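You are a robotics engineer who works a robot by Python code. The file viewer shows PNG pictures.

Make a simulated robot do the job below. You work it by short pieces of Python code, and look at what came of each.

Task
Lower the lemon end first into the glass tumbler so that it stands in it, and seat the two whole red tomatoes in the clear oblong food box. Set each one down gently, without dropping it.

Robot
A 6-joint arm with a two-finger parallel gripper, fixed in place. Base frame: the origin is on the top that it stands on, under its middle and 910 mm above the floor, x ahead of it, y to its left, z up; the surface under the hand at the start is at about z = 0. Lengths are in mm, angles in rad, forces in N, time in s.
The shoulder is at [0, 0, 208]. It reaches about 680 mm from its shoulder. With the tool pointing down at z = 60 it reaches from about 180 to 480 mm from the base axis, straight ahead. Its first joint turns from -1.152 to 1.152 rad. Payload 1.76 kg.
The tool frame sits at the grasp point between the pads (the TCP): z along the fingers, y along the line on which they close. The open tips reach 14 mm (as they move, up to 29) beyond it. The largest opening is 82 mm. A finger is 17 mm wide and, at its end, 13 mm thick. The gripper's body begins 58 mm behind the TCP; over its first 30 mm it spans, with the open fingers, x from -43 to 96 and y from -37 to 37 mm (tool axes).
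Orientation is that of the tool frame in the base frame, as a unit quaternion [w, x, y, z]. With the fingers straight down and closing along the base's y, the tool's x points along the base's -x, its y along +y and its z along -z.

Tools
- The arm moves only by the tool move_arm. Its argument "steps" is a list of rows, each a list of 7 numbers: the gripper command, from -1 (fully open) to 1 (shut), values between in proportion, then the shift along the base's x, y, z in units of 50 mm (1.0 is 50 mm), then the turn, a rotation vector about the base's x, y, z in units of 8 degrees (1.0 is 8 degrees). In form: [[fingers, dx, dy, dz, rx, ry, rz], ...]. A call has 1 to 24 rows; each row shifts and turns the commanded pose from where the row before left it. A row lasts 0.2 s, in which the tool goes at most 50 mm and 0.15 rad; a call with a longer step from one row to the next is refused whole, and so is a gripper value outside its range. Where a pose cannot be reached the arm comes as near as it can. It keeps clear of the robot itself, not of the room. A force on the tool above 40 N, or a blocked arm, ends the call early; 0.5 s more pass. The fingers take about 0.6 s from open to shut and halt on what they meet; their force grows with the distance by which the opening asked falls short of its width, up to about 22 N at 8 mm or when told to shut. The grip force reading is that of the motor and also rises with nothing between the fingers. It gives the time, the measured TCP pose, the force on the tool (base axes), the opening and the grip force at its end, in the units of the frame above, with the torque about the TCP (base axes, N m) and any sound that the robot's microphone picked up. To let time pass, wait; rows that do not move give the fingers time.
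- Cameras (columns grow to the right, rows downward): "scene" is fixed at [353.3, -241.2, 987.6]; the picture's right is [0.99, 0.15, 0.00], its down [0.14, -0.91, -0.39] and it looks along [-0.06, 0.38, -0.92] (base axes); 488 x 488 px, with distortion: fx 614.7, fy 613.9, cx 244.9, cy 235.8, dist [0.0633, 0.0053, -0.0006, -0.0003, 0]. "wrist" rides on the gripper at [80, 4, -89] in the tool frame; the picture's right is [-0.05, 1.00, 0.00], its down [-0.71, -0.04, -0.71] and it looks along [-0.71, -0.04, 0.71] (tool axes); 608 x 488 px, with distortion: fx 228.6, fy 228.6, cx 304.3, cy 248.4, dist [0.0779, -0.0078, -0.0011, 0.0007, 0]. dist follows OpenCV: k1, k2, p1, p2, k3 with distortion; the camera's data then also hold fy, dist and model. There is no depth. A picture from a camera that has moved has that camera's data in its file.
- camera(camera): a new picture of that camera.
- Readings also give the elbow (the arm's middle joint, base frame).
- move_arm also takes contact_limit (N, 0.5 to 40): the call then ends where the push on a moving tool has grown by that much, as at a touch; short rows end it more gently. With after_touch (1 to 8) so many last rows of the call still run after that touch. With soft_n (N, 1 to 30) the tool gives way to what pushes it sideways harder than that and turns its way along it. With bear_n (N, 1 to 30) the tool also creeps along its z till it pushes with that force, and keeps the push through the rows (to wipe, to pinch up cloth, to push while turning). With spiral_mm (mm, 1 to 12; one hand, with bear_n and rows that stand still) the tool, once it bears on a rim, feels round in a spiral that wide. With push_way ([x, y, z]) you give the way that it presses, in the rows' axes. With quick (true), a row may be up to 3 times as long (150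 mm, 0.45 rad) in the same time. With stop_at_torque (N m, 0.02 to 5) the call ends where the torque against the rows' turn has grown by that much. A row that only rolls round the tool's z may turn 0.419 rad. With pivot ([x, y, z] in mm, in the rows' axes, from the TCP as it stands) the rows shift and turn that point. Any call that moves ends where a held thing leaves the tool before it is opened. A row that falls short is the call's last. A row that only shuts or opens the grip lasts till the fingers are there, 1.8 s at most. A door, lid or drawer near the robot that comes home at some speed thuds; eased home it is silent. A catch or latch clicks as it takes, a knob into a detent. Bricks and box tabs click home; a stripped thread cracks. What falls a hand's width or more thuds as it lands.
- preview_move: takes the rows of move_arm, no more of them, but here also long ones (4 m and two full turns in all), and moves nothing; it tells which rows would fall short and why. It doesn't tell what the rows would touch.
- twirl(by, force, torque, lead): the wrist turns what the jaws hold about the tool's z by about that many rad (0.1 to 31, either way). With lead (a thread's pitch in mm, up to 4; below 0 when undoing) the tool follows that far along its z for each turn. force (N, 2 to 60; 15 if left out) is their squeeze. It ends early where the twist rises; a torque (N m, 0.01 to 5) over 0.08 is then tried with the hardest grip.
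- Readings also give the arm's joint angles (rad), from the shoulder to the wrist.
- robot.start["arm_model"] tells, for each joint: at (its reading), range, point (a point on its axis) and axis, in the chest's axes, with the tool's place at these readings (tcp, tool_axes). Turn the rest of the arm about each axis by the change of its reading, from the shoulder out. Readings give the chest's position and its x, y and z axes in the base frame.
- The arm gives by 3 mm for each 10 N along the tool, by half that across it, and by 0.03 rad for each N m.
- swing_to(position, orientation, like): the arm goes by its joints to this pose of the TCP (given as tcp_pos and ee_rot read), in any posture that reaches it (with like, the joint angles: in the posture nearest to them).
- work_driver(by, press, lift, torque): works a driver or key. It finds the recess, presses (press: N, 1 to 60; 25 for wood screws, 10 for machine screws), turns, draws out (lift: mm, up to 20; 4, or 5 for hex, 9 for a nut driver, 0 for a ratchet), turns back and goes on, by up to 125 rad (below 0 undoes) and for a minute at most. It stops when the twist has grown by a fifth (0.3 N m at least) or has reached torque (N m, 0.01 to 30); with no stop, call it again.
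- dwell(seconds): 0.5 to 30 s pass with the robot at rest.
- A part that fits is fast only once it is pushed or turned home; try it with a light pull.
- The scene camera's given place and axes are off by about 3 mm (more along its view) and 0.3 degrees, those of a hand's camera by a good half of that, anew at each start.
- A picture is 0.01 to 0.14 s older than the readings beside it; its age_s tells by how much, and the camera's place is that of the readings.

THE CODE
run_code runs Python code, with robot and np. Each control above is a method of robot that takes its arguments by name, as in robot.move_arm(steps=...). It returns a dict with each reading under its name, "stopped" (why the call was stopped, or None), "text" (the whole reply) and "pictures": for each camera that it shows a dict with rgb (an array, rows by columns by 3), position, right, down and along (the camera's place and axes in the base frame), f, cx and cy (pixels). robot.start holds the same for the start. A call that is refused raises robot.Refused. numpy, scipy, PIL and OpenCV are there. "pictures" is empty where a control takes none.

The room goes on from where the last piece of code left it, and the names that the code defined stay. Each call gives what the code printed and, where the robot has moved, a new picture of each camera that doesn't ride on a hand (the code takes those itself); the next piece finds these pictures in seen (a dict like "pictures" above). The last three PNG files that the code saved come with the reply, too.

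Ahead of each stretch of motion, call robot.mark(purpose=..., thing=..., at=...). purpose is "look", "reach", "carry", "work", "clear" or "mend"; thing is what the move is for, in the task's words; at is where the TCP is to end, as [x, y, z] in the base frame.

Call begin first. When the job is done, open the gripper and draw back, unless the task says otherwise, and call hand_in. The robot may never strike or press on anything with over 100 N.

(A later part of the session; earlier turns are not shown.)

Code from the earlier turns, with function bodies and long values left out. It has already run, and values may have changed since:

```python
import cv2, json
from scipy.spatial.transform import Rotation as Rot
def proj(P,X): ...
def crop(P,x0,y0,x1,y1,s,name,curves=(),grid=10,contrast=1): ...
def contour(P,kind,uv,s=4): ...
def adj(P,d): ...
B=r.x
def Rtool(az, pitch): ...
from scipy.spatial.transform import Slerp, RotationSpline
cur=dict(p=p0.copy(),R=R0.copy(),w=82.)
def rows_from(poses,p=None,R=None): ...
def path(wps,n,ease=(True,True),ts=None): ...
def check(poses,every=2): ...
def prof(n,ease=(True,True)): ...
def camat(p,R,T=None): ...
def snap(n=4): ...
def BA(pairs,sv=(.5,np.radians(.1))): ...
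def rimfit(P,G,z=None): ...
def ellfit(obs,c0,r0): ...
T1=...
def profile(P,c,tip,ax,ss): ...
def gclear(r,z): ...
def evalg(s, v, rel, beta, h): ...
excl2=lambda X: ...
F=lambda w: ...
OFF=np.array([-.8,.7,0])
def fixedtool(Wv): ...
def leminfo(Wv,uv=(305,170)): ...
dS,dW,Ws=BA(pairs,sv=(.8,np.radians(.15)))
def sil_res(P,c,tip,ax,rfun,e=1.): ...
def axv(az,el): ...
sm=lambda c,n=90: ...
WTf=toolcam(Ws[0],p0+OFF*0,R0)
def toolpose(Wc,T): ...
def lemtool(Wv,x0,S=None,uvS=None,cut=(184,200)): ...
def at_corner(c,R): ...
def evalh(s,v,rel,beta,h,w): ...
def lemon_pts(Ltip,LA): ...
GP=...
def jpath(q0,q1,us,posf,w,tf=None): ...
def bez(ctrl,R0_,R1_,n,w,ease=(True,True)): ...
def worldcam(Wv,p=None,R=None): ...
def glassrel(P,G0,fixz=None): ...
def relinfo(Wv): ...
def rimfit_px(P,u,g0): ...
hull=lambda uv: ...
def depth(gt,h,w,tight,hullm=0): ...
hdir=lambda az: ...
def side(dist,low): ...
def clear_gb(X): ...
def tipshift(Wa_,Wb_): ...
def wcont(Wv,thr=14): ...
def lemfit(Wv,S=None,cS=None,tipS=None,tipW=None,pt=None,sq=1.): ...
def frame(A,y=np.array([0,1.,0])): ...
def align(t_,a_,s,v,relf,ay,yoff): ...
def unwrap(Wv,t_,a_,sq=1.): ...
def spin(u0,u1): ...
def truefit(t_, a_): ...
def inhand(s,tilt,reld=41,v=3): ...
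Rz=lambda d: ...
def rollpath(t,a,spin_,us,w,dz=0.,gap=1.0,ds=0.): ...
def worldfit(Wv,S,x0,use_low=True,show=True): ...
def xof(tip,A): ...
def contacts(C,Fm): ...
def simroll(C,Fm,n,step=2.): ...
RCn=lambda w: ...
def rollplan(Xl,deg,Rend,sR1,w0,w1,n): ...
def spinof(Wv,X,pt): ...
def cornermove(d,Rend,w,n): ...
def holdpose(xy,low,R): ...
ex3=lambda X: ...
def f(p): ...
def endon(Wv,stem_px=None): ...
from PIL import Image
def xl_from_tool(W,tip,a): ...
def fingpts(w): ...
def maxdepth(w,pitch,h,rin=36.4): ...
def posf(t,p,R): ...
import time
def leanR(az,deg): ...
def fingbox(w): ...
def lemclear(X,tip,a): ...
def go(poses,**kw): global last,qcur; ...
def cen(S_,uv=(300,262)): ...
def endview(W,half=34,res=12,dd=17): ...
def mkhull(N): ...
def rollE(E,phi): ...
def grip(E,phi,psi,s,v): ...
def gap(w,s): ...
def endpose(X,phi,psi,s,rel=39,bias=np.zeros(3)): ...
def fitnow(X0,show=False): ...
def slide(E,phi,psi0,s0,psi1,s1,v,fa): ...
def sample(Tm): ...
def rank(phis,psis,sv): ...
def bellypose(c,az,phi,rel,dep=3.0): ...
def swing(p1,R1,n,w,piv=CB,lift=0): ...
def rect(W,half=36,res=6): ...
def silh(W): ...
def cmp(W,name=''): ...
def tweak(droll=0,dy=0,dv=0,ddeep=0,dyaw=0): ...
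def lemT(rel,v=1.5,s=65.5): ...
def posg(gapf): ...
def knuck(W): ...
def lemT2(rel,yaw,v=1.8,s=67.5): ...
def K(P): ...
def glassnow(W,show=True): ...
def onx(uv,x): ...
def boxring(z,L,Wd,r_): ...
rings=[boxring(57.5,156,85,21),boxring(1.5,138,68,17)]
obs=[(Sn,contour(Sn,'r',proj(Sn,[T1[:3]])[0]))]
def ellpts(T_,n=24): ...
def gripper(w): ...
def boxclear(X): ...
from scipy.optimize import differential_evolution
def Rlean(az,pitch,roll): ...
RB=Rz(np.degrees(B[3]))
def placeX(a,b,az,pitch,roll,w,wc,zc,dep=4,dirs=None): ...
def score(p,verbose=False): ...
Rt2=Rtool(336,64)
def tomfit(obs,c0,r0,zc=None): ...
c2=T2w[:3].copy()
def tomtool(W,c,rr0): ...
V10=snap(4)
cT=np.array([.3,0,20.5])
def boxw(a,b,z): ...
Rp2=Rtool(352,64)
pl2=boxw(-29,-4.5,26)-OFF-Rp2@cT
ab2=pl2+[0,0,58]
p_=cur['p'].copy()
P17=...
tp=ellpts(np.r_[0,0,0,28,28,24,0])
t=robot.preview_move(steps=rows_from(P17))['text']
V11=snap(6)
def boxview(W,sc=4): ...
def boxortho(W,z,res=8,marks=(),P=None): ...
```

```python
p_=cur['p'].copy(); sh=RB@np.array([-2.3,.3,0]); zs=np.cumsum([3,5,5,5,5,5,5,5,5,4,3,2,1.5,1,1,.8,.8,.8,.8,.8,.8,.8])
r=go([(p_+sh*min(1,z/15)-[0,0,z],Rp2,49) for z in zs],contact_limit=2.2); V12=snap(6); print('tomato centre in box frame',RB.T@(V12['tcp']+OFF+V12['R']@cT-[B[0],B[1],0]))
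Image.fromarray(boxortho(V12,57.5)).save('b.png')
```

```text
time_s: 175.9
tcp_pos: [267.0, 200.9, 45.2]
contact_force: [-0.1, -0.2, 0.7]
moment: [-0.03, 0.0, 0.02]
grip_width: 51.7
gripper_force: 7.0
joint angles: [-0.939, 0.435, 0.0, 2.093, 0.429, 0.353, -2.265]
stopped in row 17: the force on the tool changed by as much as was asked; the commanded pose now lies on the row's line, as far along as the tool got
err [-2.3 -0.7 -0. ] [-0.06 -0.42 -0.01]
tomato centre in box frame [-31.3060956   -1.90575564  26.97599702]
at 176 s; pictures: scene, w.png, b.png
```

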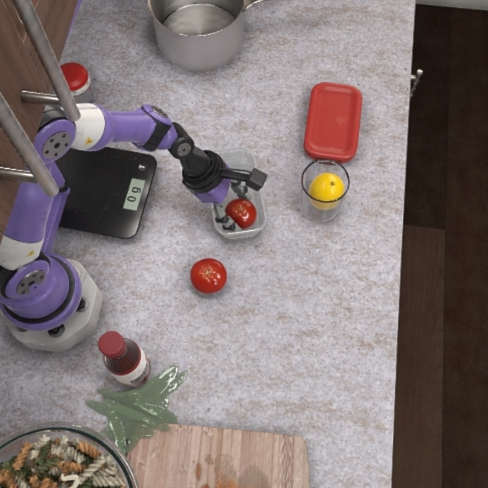

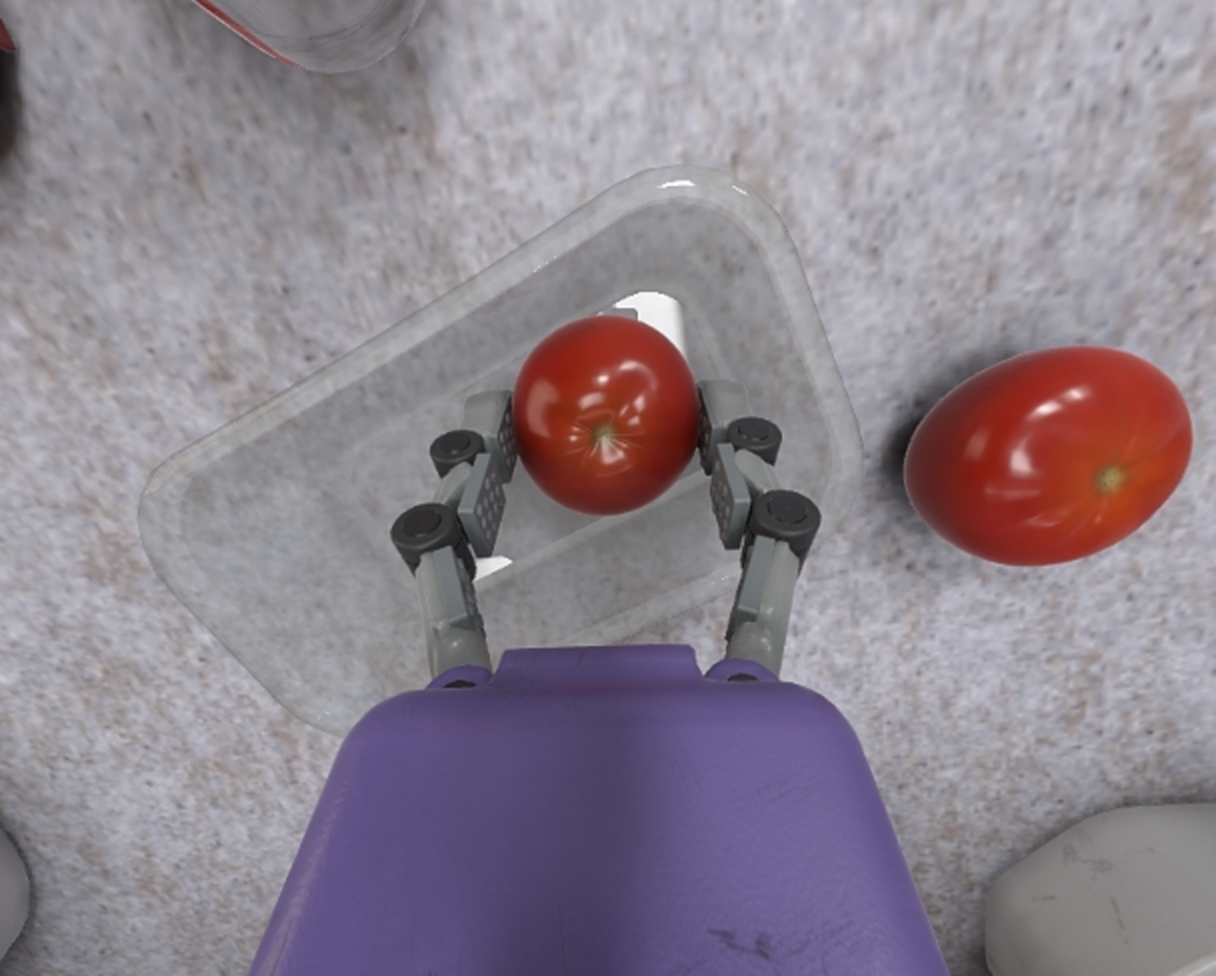

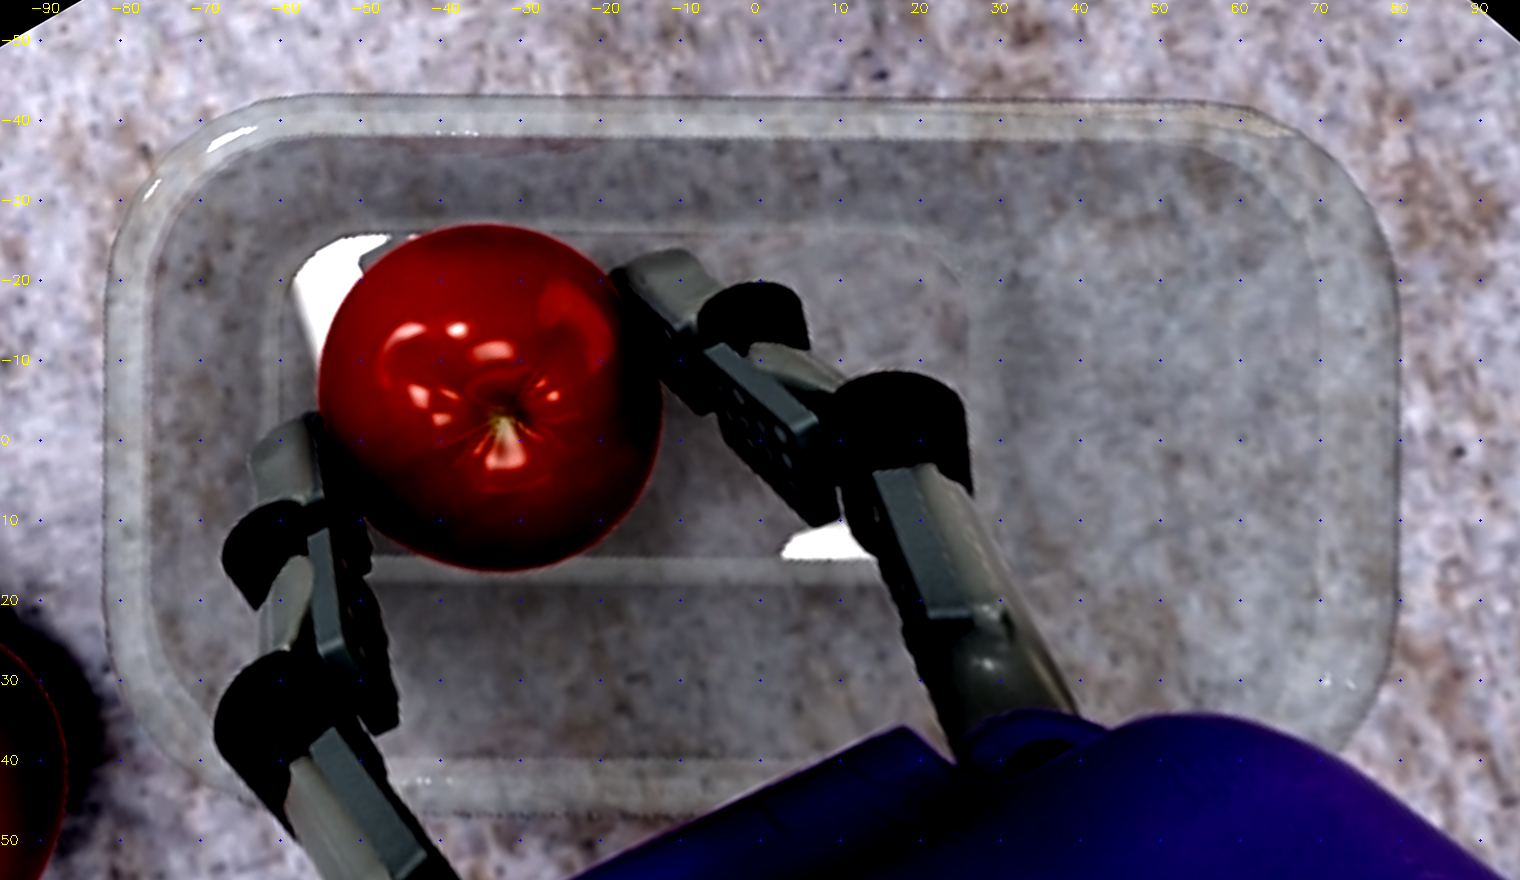

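```python
robot.mark(purpose="clear",thing="tomato",at=[float(x) for x in cur['p']+[0,0,58]])
r=go([(cur['p'],Rp2,58)]); time.sleep(.8); V13=snap(6); Tt=tomtool(V13,boxw(-31,-3,26),[28,27,22.5]); print(RB.T@(Tt[:3]-[B[0],B[1],0]))
Image.fromarray(boxortho(V13,57.5)).save('b.png')
Pw=camat(V11['tcp']+OFF,V11['R'],fixedtool(V11)); T1w,sd=tomfit([(Pw,contour(Pw,'r',proj(Pw,[T1[:3]])[0])),obs[0]],[241.5,83,24.5],[30,28,23.5]); print(np.round(T1w,2),sd)
```

```text
time_s: 176.7
tcp_pos: [267.1, 201.0, 45.2]
contact_force: [-0.4, 0.3, 0.1]
mean force: [0.36, 0.28, 0.11]
moment: [0.0, 0.02, 0.05]
grip_width: 57.6
gripper_force: 0.0
joint angles: [-0.939, 0.436, 0.0, 2.093, 0.429, 0.353, -2.265]
err [-2.2 -0.6 -0. ] [-0.06 -0.42 -0.01]
[275.  200.1  26.   27.2  26.2  22.5  -0.5] 0.5 in tool [-0.6  0.4 21.1]
[-31.36644141  -1.40214464  26.00382887]
[241.    82.82  24.05  29.93  28.52  20.13  -0.33] 0.5023728469853317
at 177 s; pictures: scene, w.png, b.png
```

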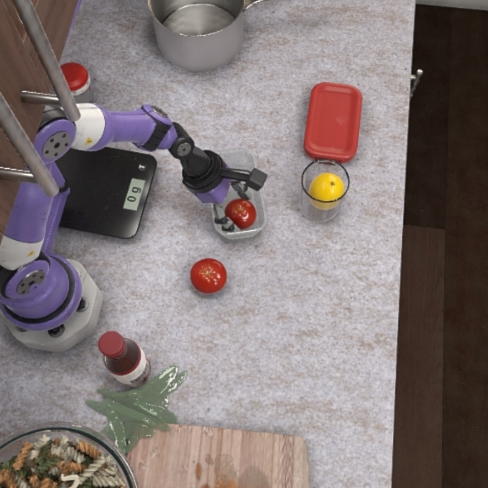

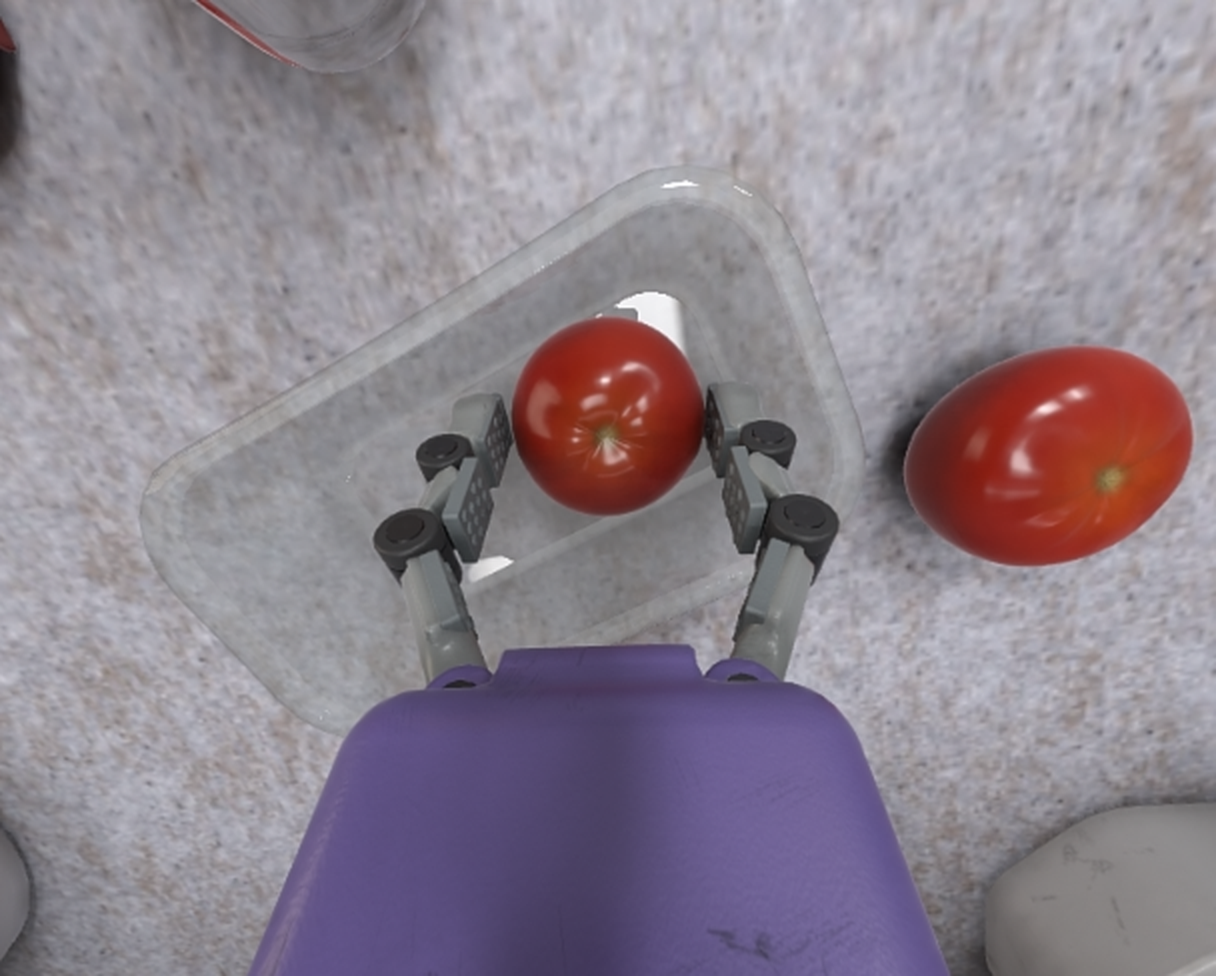

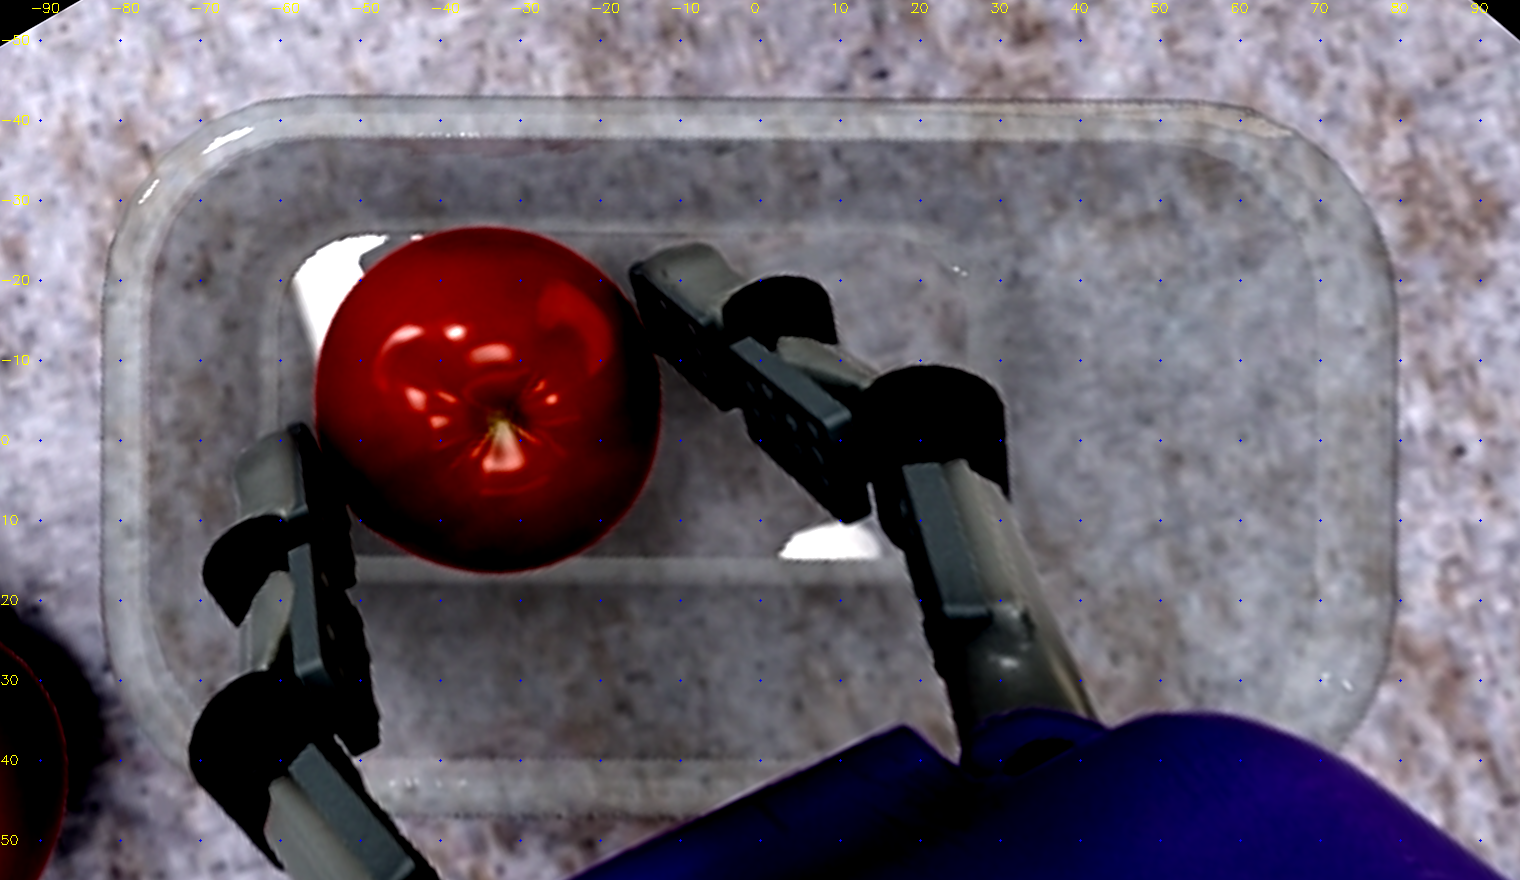

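```python
def boxclear(X):
    z=np.clip(X[:,2],0,57.5); k=z/57.5; L=68.3+6.5*k; Wd=33+6.3*k; r_=16+4*k
    d=np.abs(X[:,:2])-np.c_[L-r_,Wd-r_]; sd=np.linalg.norm(np.maximum(d,0),axis=1)+np.minimum(d.max(1),0)-r_; up=np.clip(X[:,2]-58,0,None)
    return np.where(up>0,np.hypot(np.where(sd<0,sd,np.clip(sd-6,0,None)),up),-sd)
t2=np.array([-29.9,-2.7,26])
def score2(p,verbose=False):
    a2,b2,z2,p2,r2=p; X2=placeX(a2,b2,z2,p2,r2,61,55,27,dep=5); c2_=boxclear(X2).min(); c3=(np.linalg.norm((X2-t2)*[1,1,1.1],axis=1)-27.5).min(); c4=np.hypot(t2[0]-a2,t2[1]-b2)-27.3-29.7; c6=boxclear(np.array([[a2,b2,23]]))[0]-30.5
    if verbose: print(np.round([c2_,c3,c4,c6],1))
    return -min(c2_,c3,c4-.8,c6)+.03*(abs(p2-90)+abs(r2))
o=differential_evolution(score2,[(20,45),(-8,8),(320,360),(80,100),(-12,12)],seed=1,maxiter=60,popsize=10,polish=False); print(np.round(o.x,1)); score2(o.x,True); plan=o.x
Rt1=Rlean(339,*plan[3:]); c1=np.array([241.2,83,25]); pg1=c1-OFF+[.8,0,.8]-Rt1@[0,0,F(55)-5.5]; pre1=pg1+[0,0,46]
p_=cur['p'].copy(); up=[(p_+[0,0,58*t],Rp2,58) for t in prof(7)]
sv=dict(cur); cur.update(p=up[-1][0],R=Rp2,w=58); P18=bez([up[-1][0],up[-1][0]+[-5,-30,8],pre1+[0,5,32],pre1],Rp2,Rt1,9,74); cur.update(sv); check(up+P18+[(pg1,Rt1,74)],3)
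print([clear_gb(p+np.r_[GP[12:],gripper(58),gripper(w)]@R.T) for p,R,w in P18+[(pg1,Rt1,74)]]); print(robot.preview_move(steps=rows_from(up+P18+[(pg1,Rt1,74)]))['text'])
```

```text
[ 30.2   0.2 340.6  95.    5.7]
[2.4 2.4 3.2 4.8]
max step 45.99999999999999 0.09785864229917428
0 [269. 202.  49.] [-0.93  0.43  2.09  0.42  0.36 -2.28] 0.0 [[70, 95, 408], [151, 204, 262], [185, 213, 224]] cam [320. 194. 163.]
3 [269. 202.  80.] [-0.94  0.33  2.07  0.45  0.47 -2.33] 0.0 [[58, 79, 418], [148, 201, 289], [185, 213, 255]] cam [320. 194. 194.]
6 [269. 202. 103.] [-0.94  0.27  2.04  0.47  0.55 -2.37] 0.0 [[50, 68, 424], [146, 200, 309], [185, 213, 278]] cam [320. 194. 217.]
9 [263. 171. 109.] [-0.77  0.16  2.1   0.3   0.64 -2.38] 0.0 [[43, 43, 432], [164, 160, 325], [202, 176, 294]] cam [327. 154. 215.]
12 [247.  97. 108.] [-0.33  0.05  2.19 -0.06  0.81 -2.45] 0.0 [[35, 12, 437], [196, 68, 333], [233, 84, 301]] cam [332.  62. 192.]
15 [244.  80.  91.] [-0.18  0.15  2.16 -0.2   0.85 -2.44] 0.0 [[57, 10, 433], [218, 39, 318], [253, 56, 284]] cam [337.  36. 162.]
16 [244.  80.  45.] [-0.18  0.29  2.21 -0.17  0.66 -2.49] 0.0 [[88, 16, 422], [224, 42, 279], [253, 56, 238]] cam [337.  36. 116.]
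[(82.3, 18.8), (85.3, 20.4), (92.1, 23.2), (106.2, 28.5), (123.0, 29.2), (138.8, 29.3), (146.7, 30.3), (148.9, 29.2), (149.1, 27.0), (149.8, 14.1)]
every row is in reach
at 177 s; pictures: scene
```

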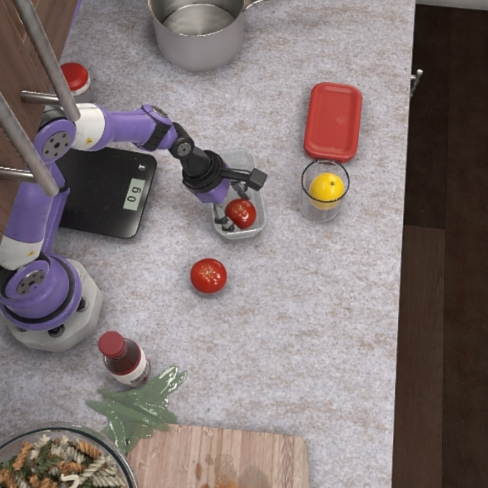

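```python
up=[(p_+[0,0,54*t],Rp2,58) for t in prof(7)]
robot.mark(purpose="clear",thing="tomato",at=[float(x) for x in up[-1][0]])
r=go(up); assert not r['stopped']
u0=up[-1][0]; Rm=Slerp([0,1],Rot.from_matrix([Rp2,Rt1]))
P19=path([((u0+pre1)/2+[0,0,12],Rm(.55).as_matrix(),75),(pre1+[0,4,0],Rt1,75),(pg1+[0,0,22],Rt1,75),(pg1,Rt1,70)],15,ts=np.array([0,.3,.62,.8,1]))
cb=[clear_gb(p+np.r_[gripper(58),gripper(w)]@R.T)[1] for p,R,w in P19]; ct=[round((np.linalg.norm((p+gripper(w)@R.T-c1)*[1,1,1.15],axis=1)-30).min(),1) for p,R,w in P19]; t=robot.preview_move(steps=rows_from(P19))['text']; print(cb,ct,t)
assert min(cb)>8 and min(ct)>3 and 'every row' in t
robot.mark(purpose="reach",thing="tomato",at=[float(x) for x in pg1])
r=go(P19); V14=snap(5); Tt=tomtool(V14,c1,[30,28,23.5])
```

```text
time_s: 178.3
tcp_pos: [269.1, 200.7, 100.3]
contact_force: [-0.4, 0.6, -0.1]
moment: [-0.02, 0.02, -0.02]
grip_width: 57.6
gripper_force: 0.0
joint angles: [-0.946, 0.272, 0.0, 2.051, 0.475, 0.539, -2.358]
err [-0.2 -0.9  1.1] [-0.06 -0.42 -0.01]
[15.1, 16.7, 18.8, 23.1, 24.4, 23.9, 21.5, 23.4, 24.7, 18.7, 15.6, 16.4, 15.3, 15.6, 15.8] [np.float64(66.5), np.float64(60.3), np.float64(52.2), np.float64(44.3), np.float64(39.9), np.float64(36.3), np.float64(33.8), np.float64(32.3), np.float64(29.6), np.float64(22.0), np.float64(14.1), np.float64(8.1), np.float64(5.6), np.float64(5.1), np.float64(5.1)] every row is in reach
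time_s: 181.6
tcp_pos: [243.4, 78.6, 46.4]
contact_force: [-0.2, 0.0, 0.0]
moment: [0.02, -0.03, -0.02]
grip_width: 70.7
gripper_force: 0.0
joint angles: [-0.183, 0.276, 0.0, 2.218, -0.168, 0.658, -2.487]
err [-0.3 -1.3  1.2] [ 0.07 -0.25  0.1 ]
[243.1  81.4  25.   29.4  27.8  23.5  -0.7] 0.66 in tool [ 1.5  0.  21.5]
at 182 s; pictures: scene, w.png
```

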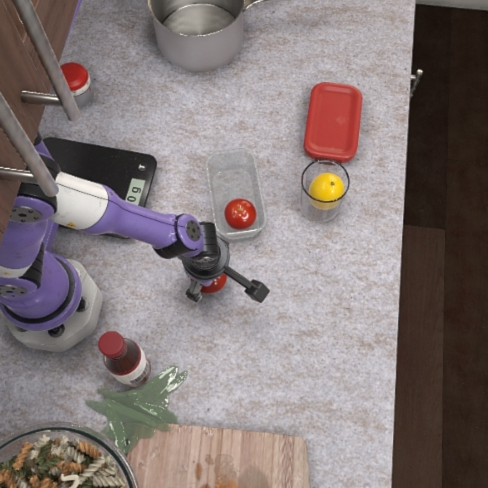

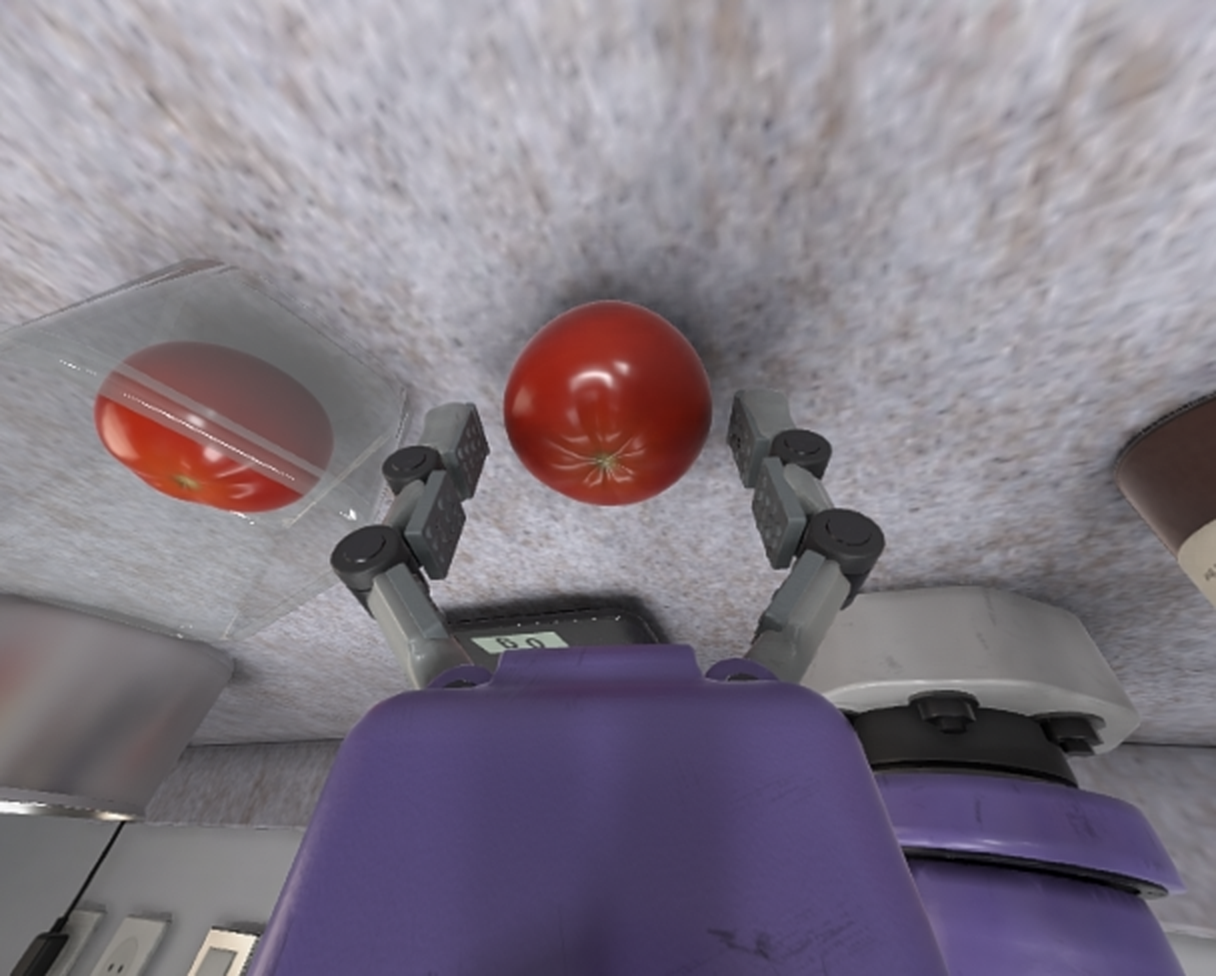

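```python
pn_=cur['p']+Rt1@[.5,0,1.5]
r=go([(pn_,Rt1,61),(pn_,Rt1,61),(pn_,Rt1,52)]); time.sleep(.3); V15=snap(5); Tt=tomtool(V15,c1,[30,28,23.5])
```

```text
time_s: 182.7
tcp_pos: [243.9, 80.6, 46.5]
contact_force: [-0.1, -0.6, 3.9]
mean force: [0.0, -0.67, 1.21]
moment: [0.01, 0.01, 0.02]
grip_width: 55.6
gripper_force: 8.8
joint angles: [-0.185, 0.281, 0.0, 2.215, -0.166, 0.656, -2.485]
err [-0.2  0.7  2.8] [ 0.07 -0.25  0.1 ]
[243.6  84.   25.   26.9  29.8  23.6   1. ] 1.26 in tool [ 1.3 -0.5 21.6]
at 183 s; pictures: scene, w.png
```

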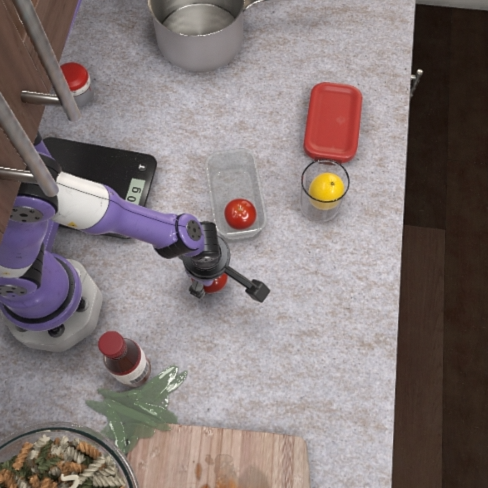

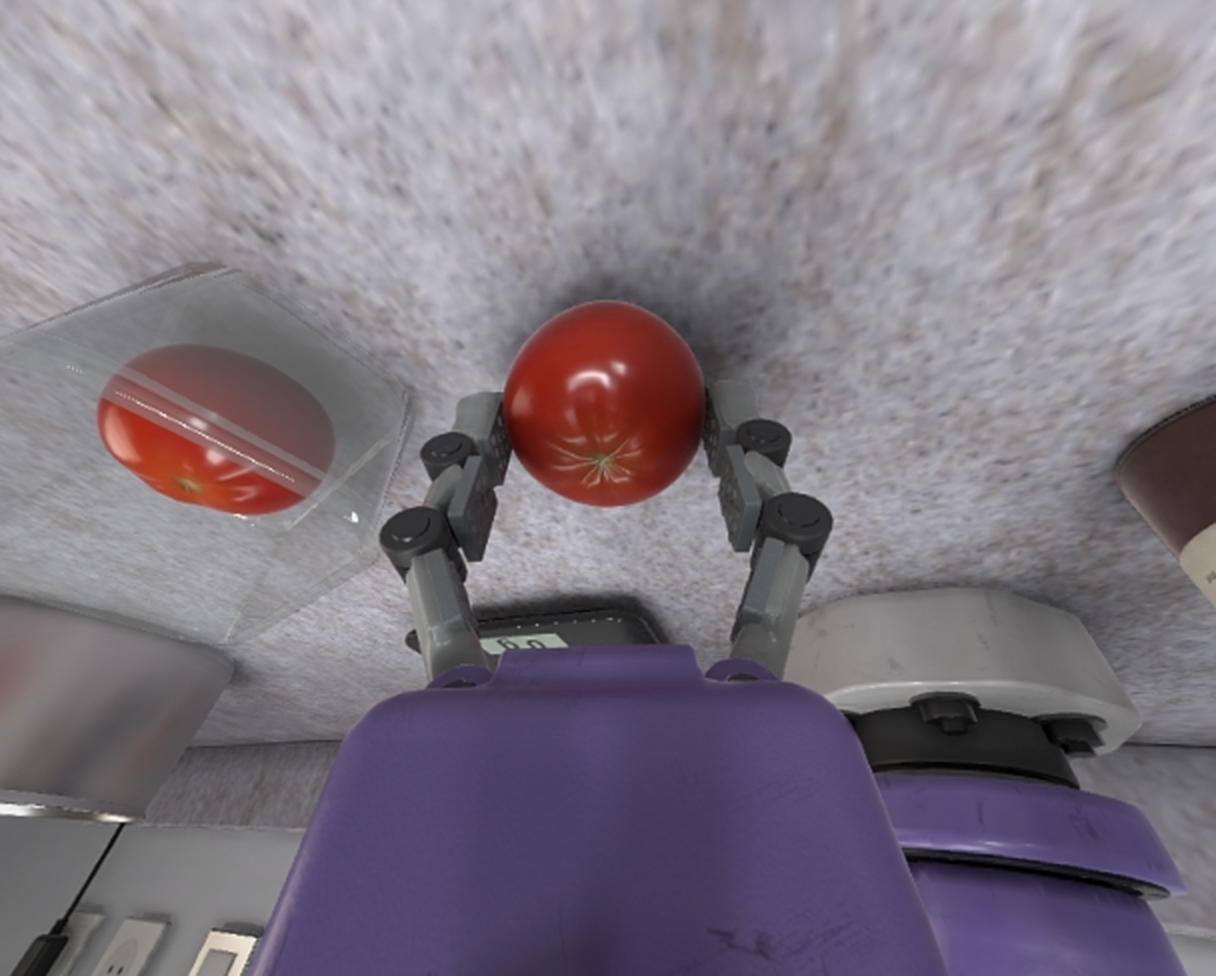

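```python
cT=np.array([0,0,21.3]); Rp1=Rlean(*plan[2:]); pl1=boxw(plan[0]-1.3,plan[1]+.6,27)-OFF-Rp1@cT; ab1=pl1+[0,0,56]; p_=cur['p'].copy()
P20=path([(p_+[0,2,36],Rt1,52),(p_+[2,38,75],Rt1,52),(ab1+[0,-55,18],Rp1,52),(ab1+[0,-6,12],Rp1,52),(ab1,Rp1,52)],17,ts=np.array([0,.2,.42,.7,.89,1])); check(P20,4)
tp=ellpts(np.r_[0,0,0,31,31,25,0]); cb=[clear_gb(p+R@cT+tp)[1] for p,R,w in P20]; cg=[clear_gb(p+np.r_[GP[12:],gripper(56)]@R.T) for p,R,w in P20]; t=robot.preview_move(steps=rows_from(P20))['text']; print(cb,cg,t,clear_gb(pl1+GP[12:]@Rp1.T))
assert 'every row' in t and min(cb[:-3])>8 and np.min(cg)>8
robot.mark(purpose="carry",thing="tomato",at=[float(x) for x in pl1])
r=go(P20); V16=snap(6); print('pinch in box frame',RB.T@(V16['tcp']+OFF+V16['R']@cT-[B[0],B[1],0]))
Image.fromarray(boxortho(V16,57.5)).save('b.png')
```

```text
max step 22.754479410678794 0.007031953569958937
0 [244.  80.  47.] [-0.18  0.28  2.21 -0.17  0.67 -2.48] 0.0 [[87, 16, 423], [224, 42, 280], [253, 56, 240]] cam [337.  36. 118.]
4 [244.  85.  90.] [-0.2   0.16  2.16 -0.2   0.84 -2.43] 0.0 [[59, 12, 432], [219, 44, 317], [253, 61, 283]] cam [337.  41. 161.]
8 [251. 148. 121.] [-0.41  0.19  1.97 -0.24  0.97 -2.18] 0.0 [[62, 27, 430], [226, 97, 341], [260, 124, 314]] cam [344. 105. 192.]
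12 [257. 235. 119.] [-0.63  0.39  1.69 -0.24  1.01 -1.95] 0.0 [[90, 66, 412], [239, 175, 337], [266, 211, 312]] cam [351. 193. 190.]
16 [257. 254. 104.] [-0.68  0.47  1.64 -0.23  0.98 -1.93] 0.0 [[98, 79, 403], [240, 194, 323], [266, 230, 297]] cam [351. 212. 175.]
[34.3, 34.1, 33.7, 32.7, 30.0, 25.8, 23.2, 18.4, 16.8, 17.6, 18.0, 17.5, 15.2, 11.8, 7.0, 2.4, 0.0] [(157.6, 22.0), (157.1, 21.9), (156.5, 22.6), (155.8, 22.5), (152.4, 23.3), (145.6, 28.6), (137.7, 35.5), (128.2, 37.6), (116.1, 38.8), (105.0, 34.2), (98.2, 33.7), (96.5, 33.2), (96.0, 31.0), (91.0, 27.6), (85.9, 22.8), (81.3, 18.2), (79.0, 15.7)] every row is in reach (29.0, 42.0)
time_s: 186.3
tcp_pos: [257.2, 253.8, 105.5]
contact_force: [-0.6, -0.3, -0.5]
moment: [-0.04, 0.01, 0.02]
grip_width: 55.2
gripper_force: 7.5
joint angles: [-0.679, 0.468, 0.0, 1.639, -0.232, 0.984, -1.92]
err [0.3 0.1 1.4] [-0.07  0.05 -0.17]
pinch in box frame [28.92393244  0.57208307 84.38573514]
at 186 s; pictures: scene, w.png, b.png
```

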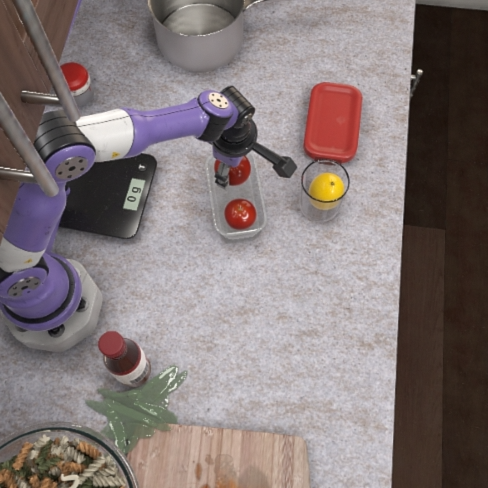

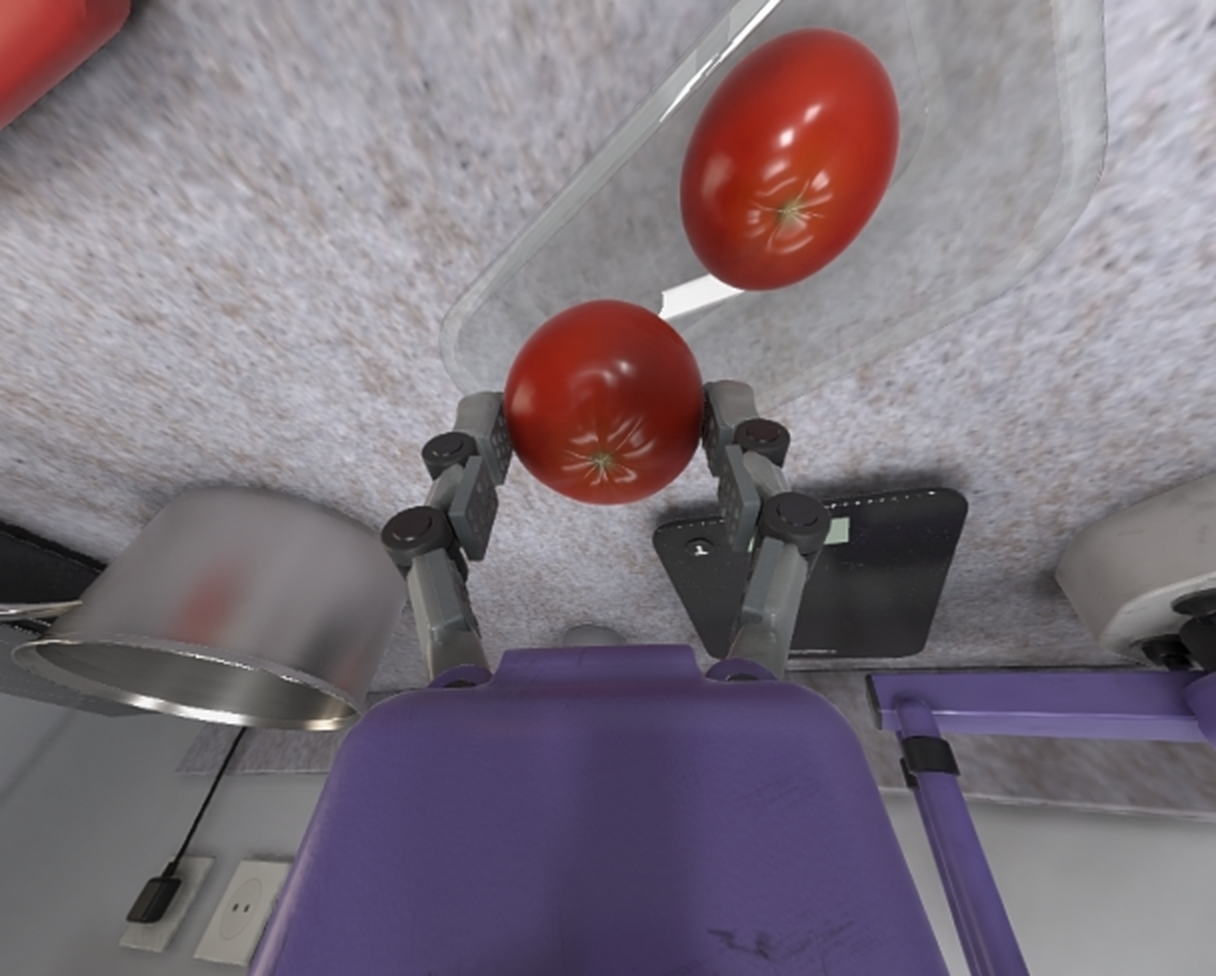

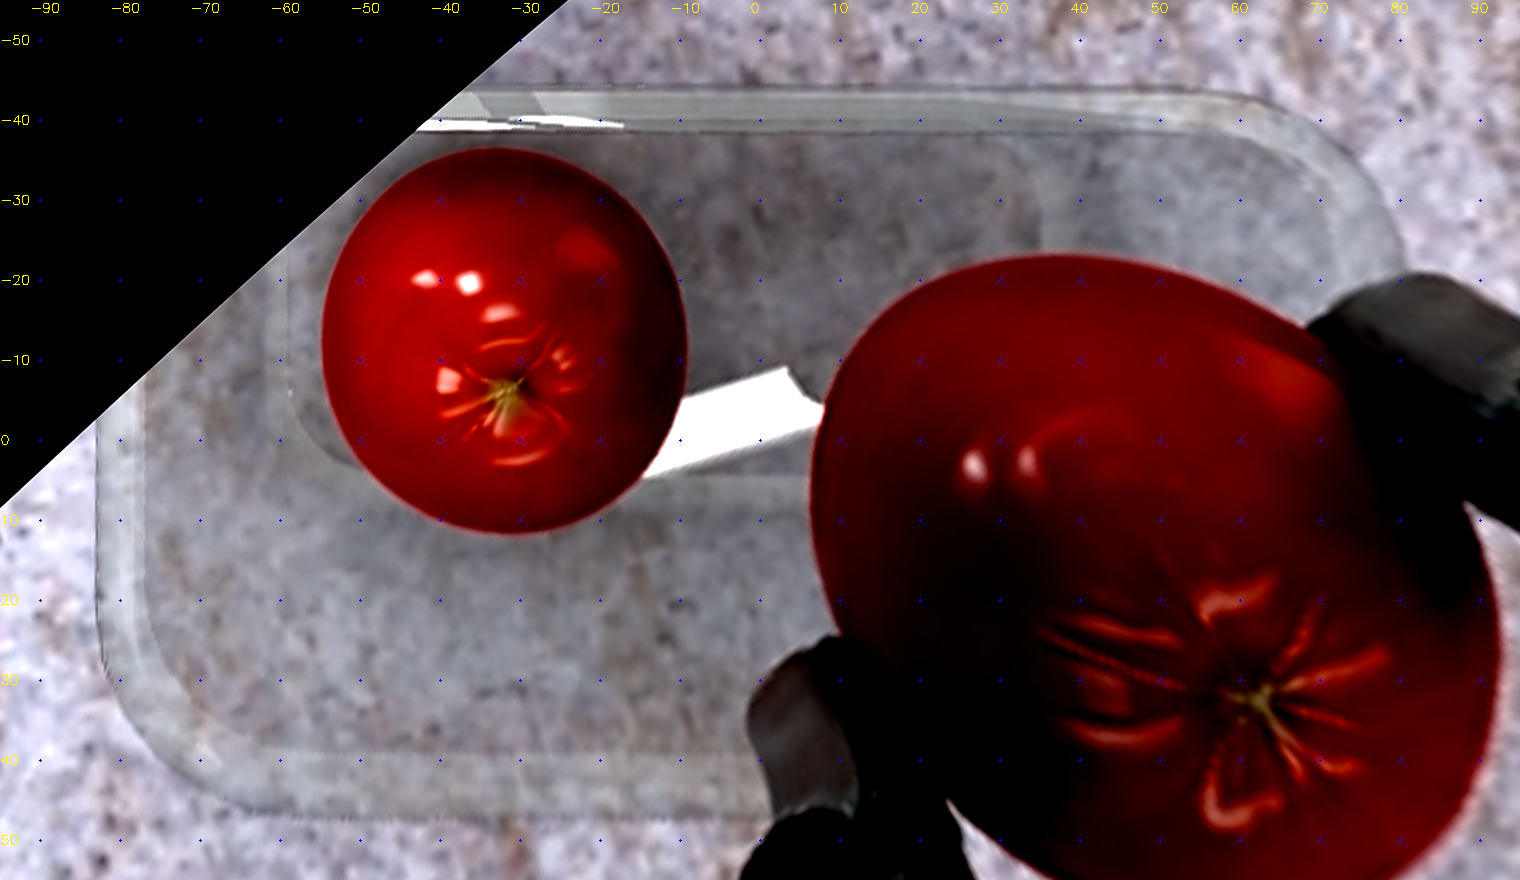

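```python
p_=cur['p'].copy(); zs=np.cumsum([3,5,5,5,5,5,5,5,5,4,3,2,1.2,1,.8,.8,.8,.8,.8,.8,.8])
r=go([(p_-[0,0,z],Rp1,52) for z in zs],contact_limit=2.2); V17=snap(6); print('pinch in box frame',RB.T@(V17['tcp']+OFF+V17['R']@cT-[B[0],B[1],0]))
Image.fromarray(boxortho(V17,57.5)).save('b.png')
```

```text
time_s: 190.2
tcp_pos: [255.9, 253.9, 51.4]
contact_force: [0.5, 0.1, 0.4]
moment: [-0.01, -0.01, 0.0]
grip_width: 55.2
gripper_force: 8.1
joint angles: [-0.686, 0.579, 0.0, 1.7, -0.185, 0.812, -1.97]
stopped in row 17: the force on the tool changed by as much as was asked; the commanded pose now lies on the row's line, as far along as the tool got
err [-1.   0.2  0. ] [ 0.03 -0.08 -0.18]
pinch in box frame [29.4217701   1.72734879 30.28760085]
at 190 s; pictures: scene, w.png, b.png
```

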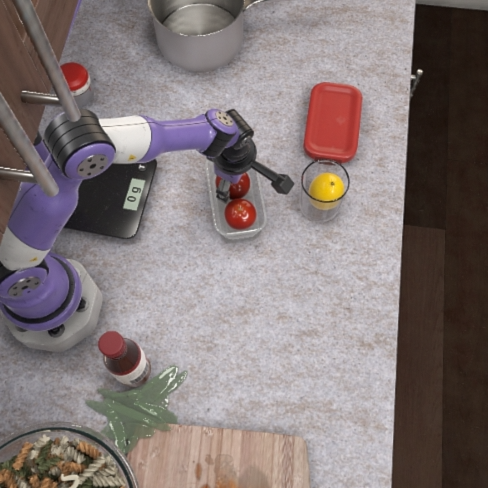

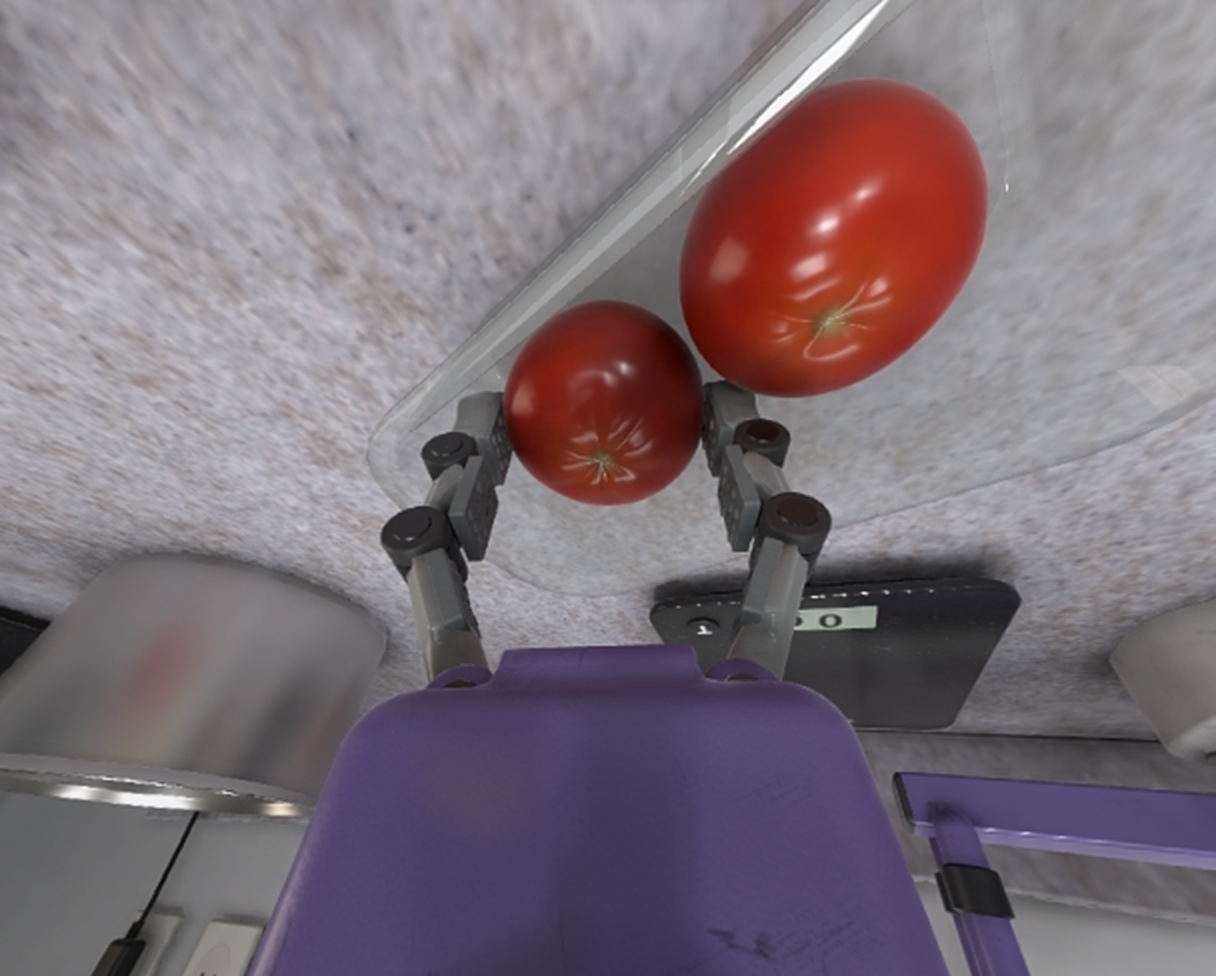

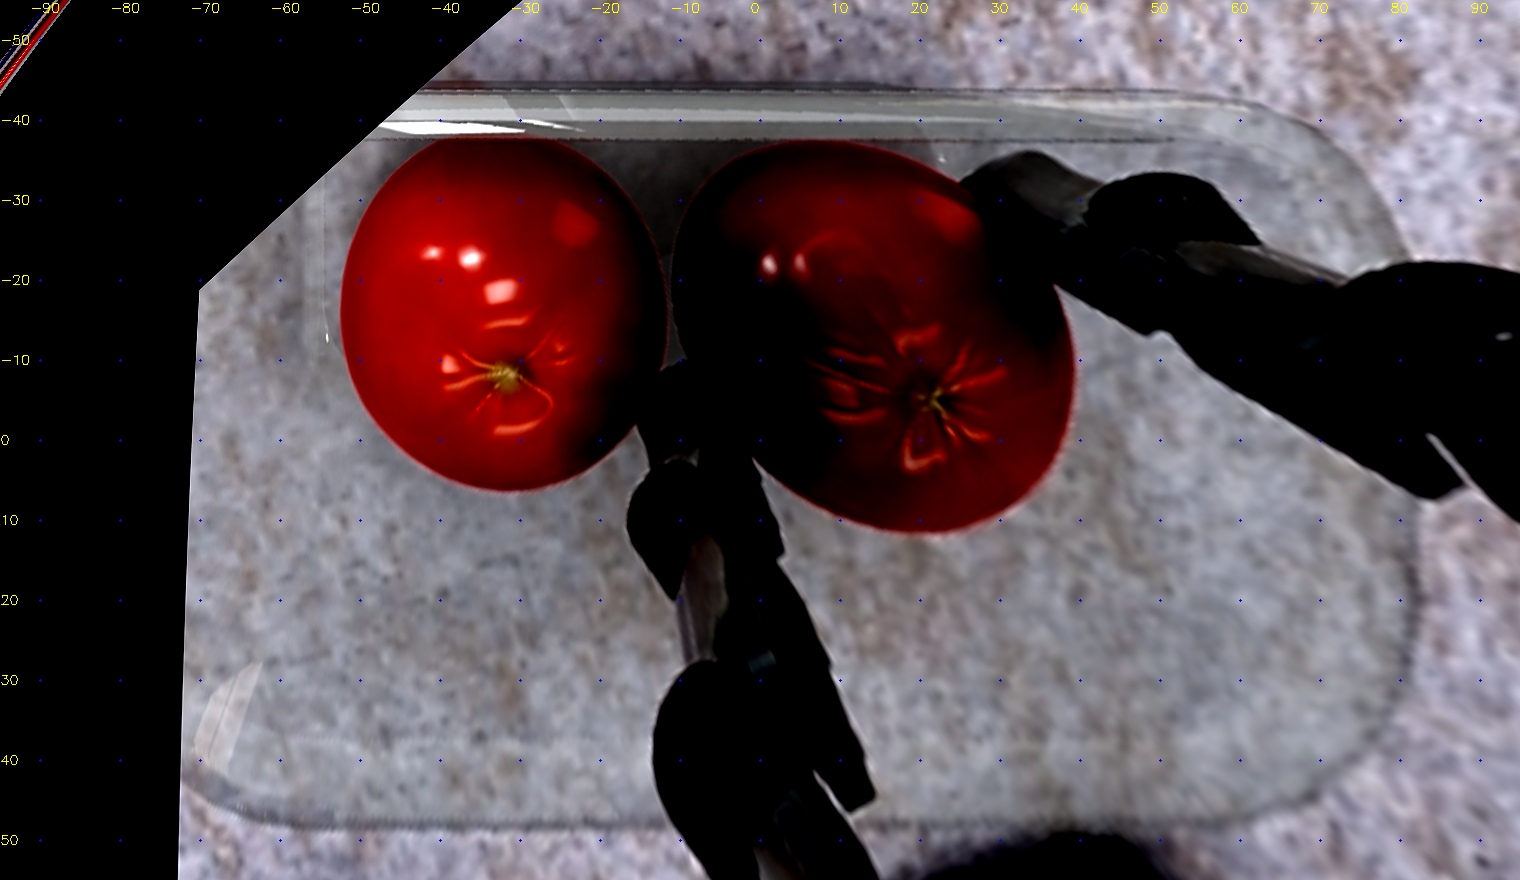

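```python
for n in ('V10','V12','V15','V16','V17'):
    W_=globals()[n]; print(n,W_['tcp'][2],np.round(toolpose(adj(W_,dW),WTf)[0][2],1))
def edge(W):
    g=np.asarray(W['rgb']).astype(float)[240:262,296:312,1].mean(1); m=(g[:3].mean()+g[-4:].mean())/2; k=np.argmax(g>m); return round(240+k-1+(m-g[k-1])/(g[k]-g[k-1]),2)
print('tomato edge in the hand: on counter, hanging, now',edge(V15),edge(V16),edge(V17))
X=(V17['tcp']+OFF+gripper(55.2)@V17['R'].T-[B[0],B[1],0])@RB-[-1,1.6,0]; print('fingers to wall',boxclear(X).min(),'to first tomato',(np.linalg.norm((X-t2)*[1,1,1.1],axis=1)-27.5).min())
print(robot.dwell(seconds=.8)['mean force'])
```

```text
V10 43.9 43.6
V12 45.2 46.6
V15 46.5 47.1
V16 105.5 104.7
V17 51.4 51.4
tomato edge in the hand: on counter, hanging, now 252.76 251.58 251.99
fingers to wall 4.478740899120858 to first tomato 3.3771089138053654
[-0.29, 0.02, 0.47]
at 191 s; pictures: scene
```

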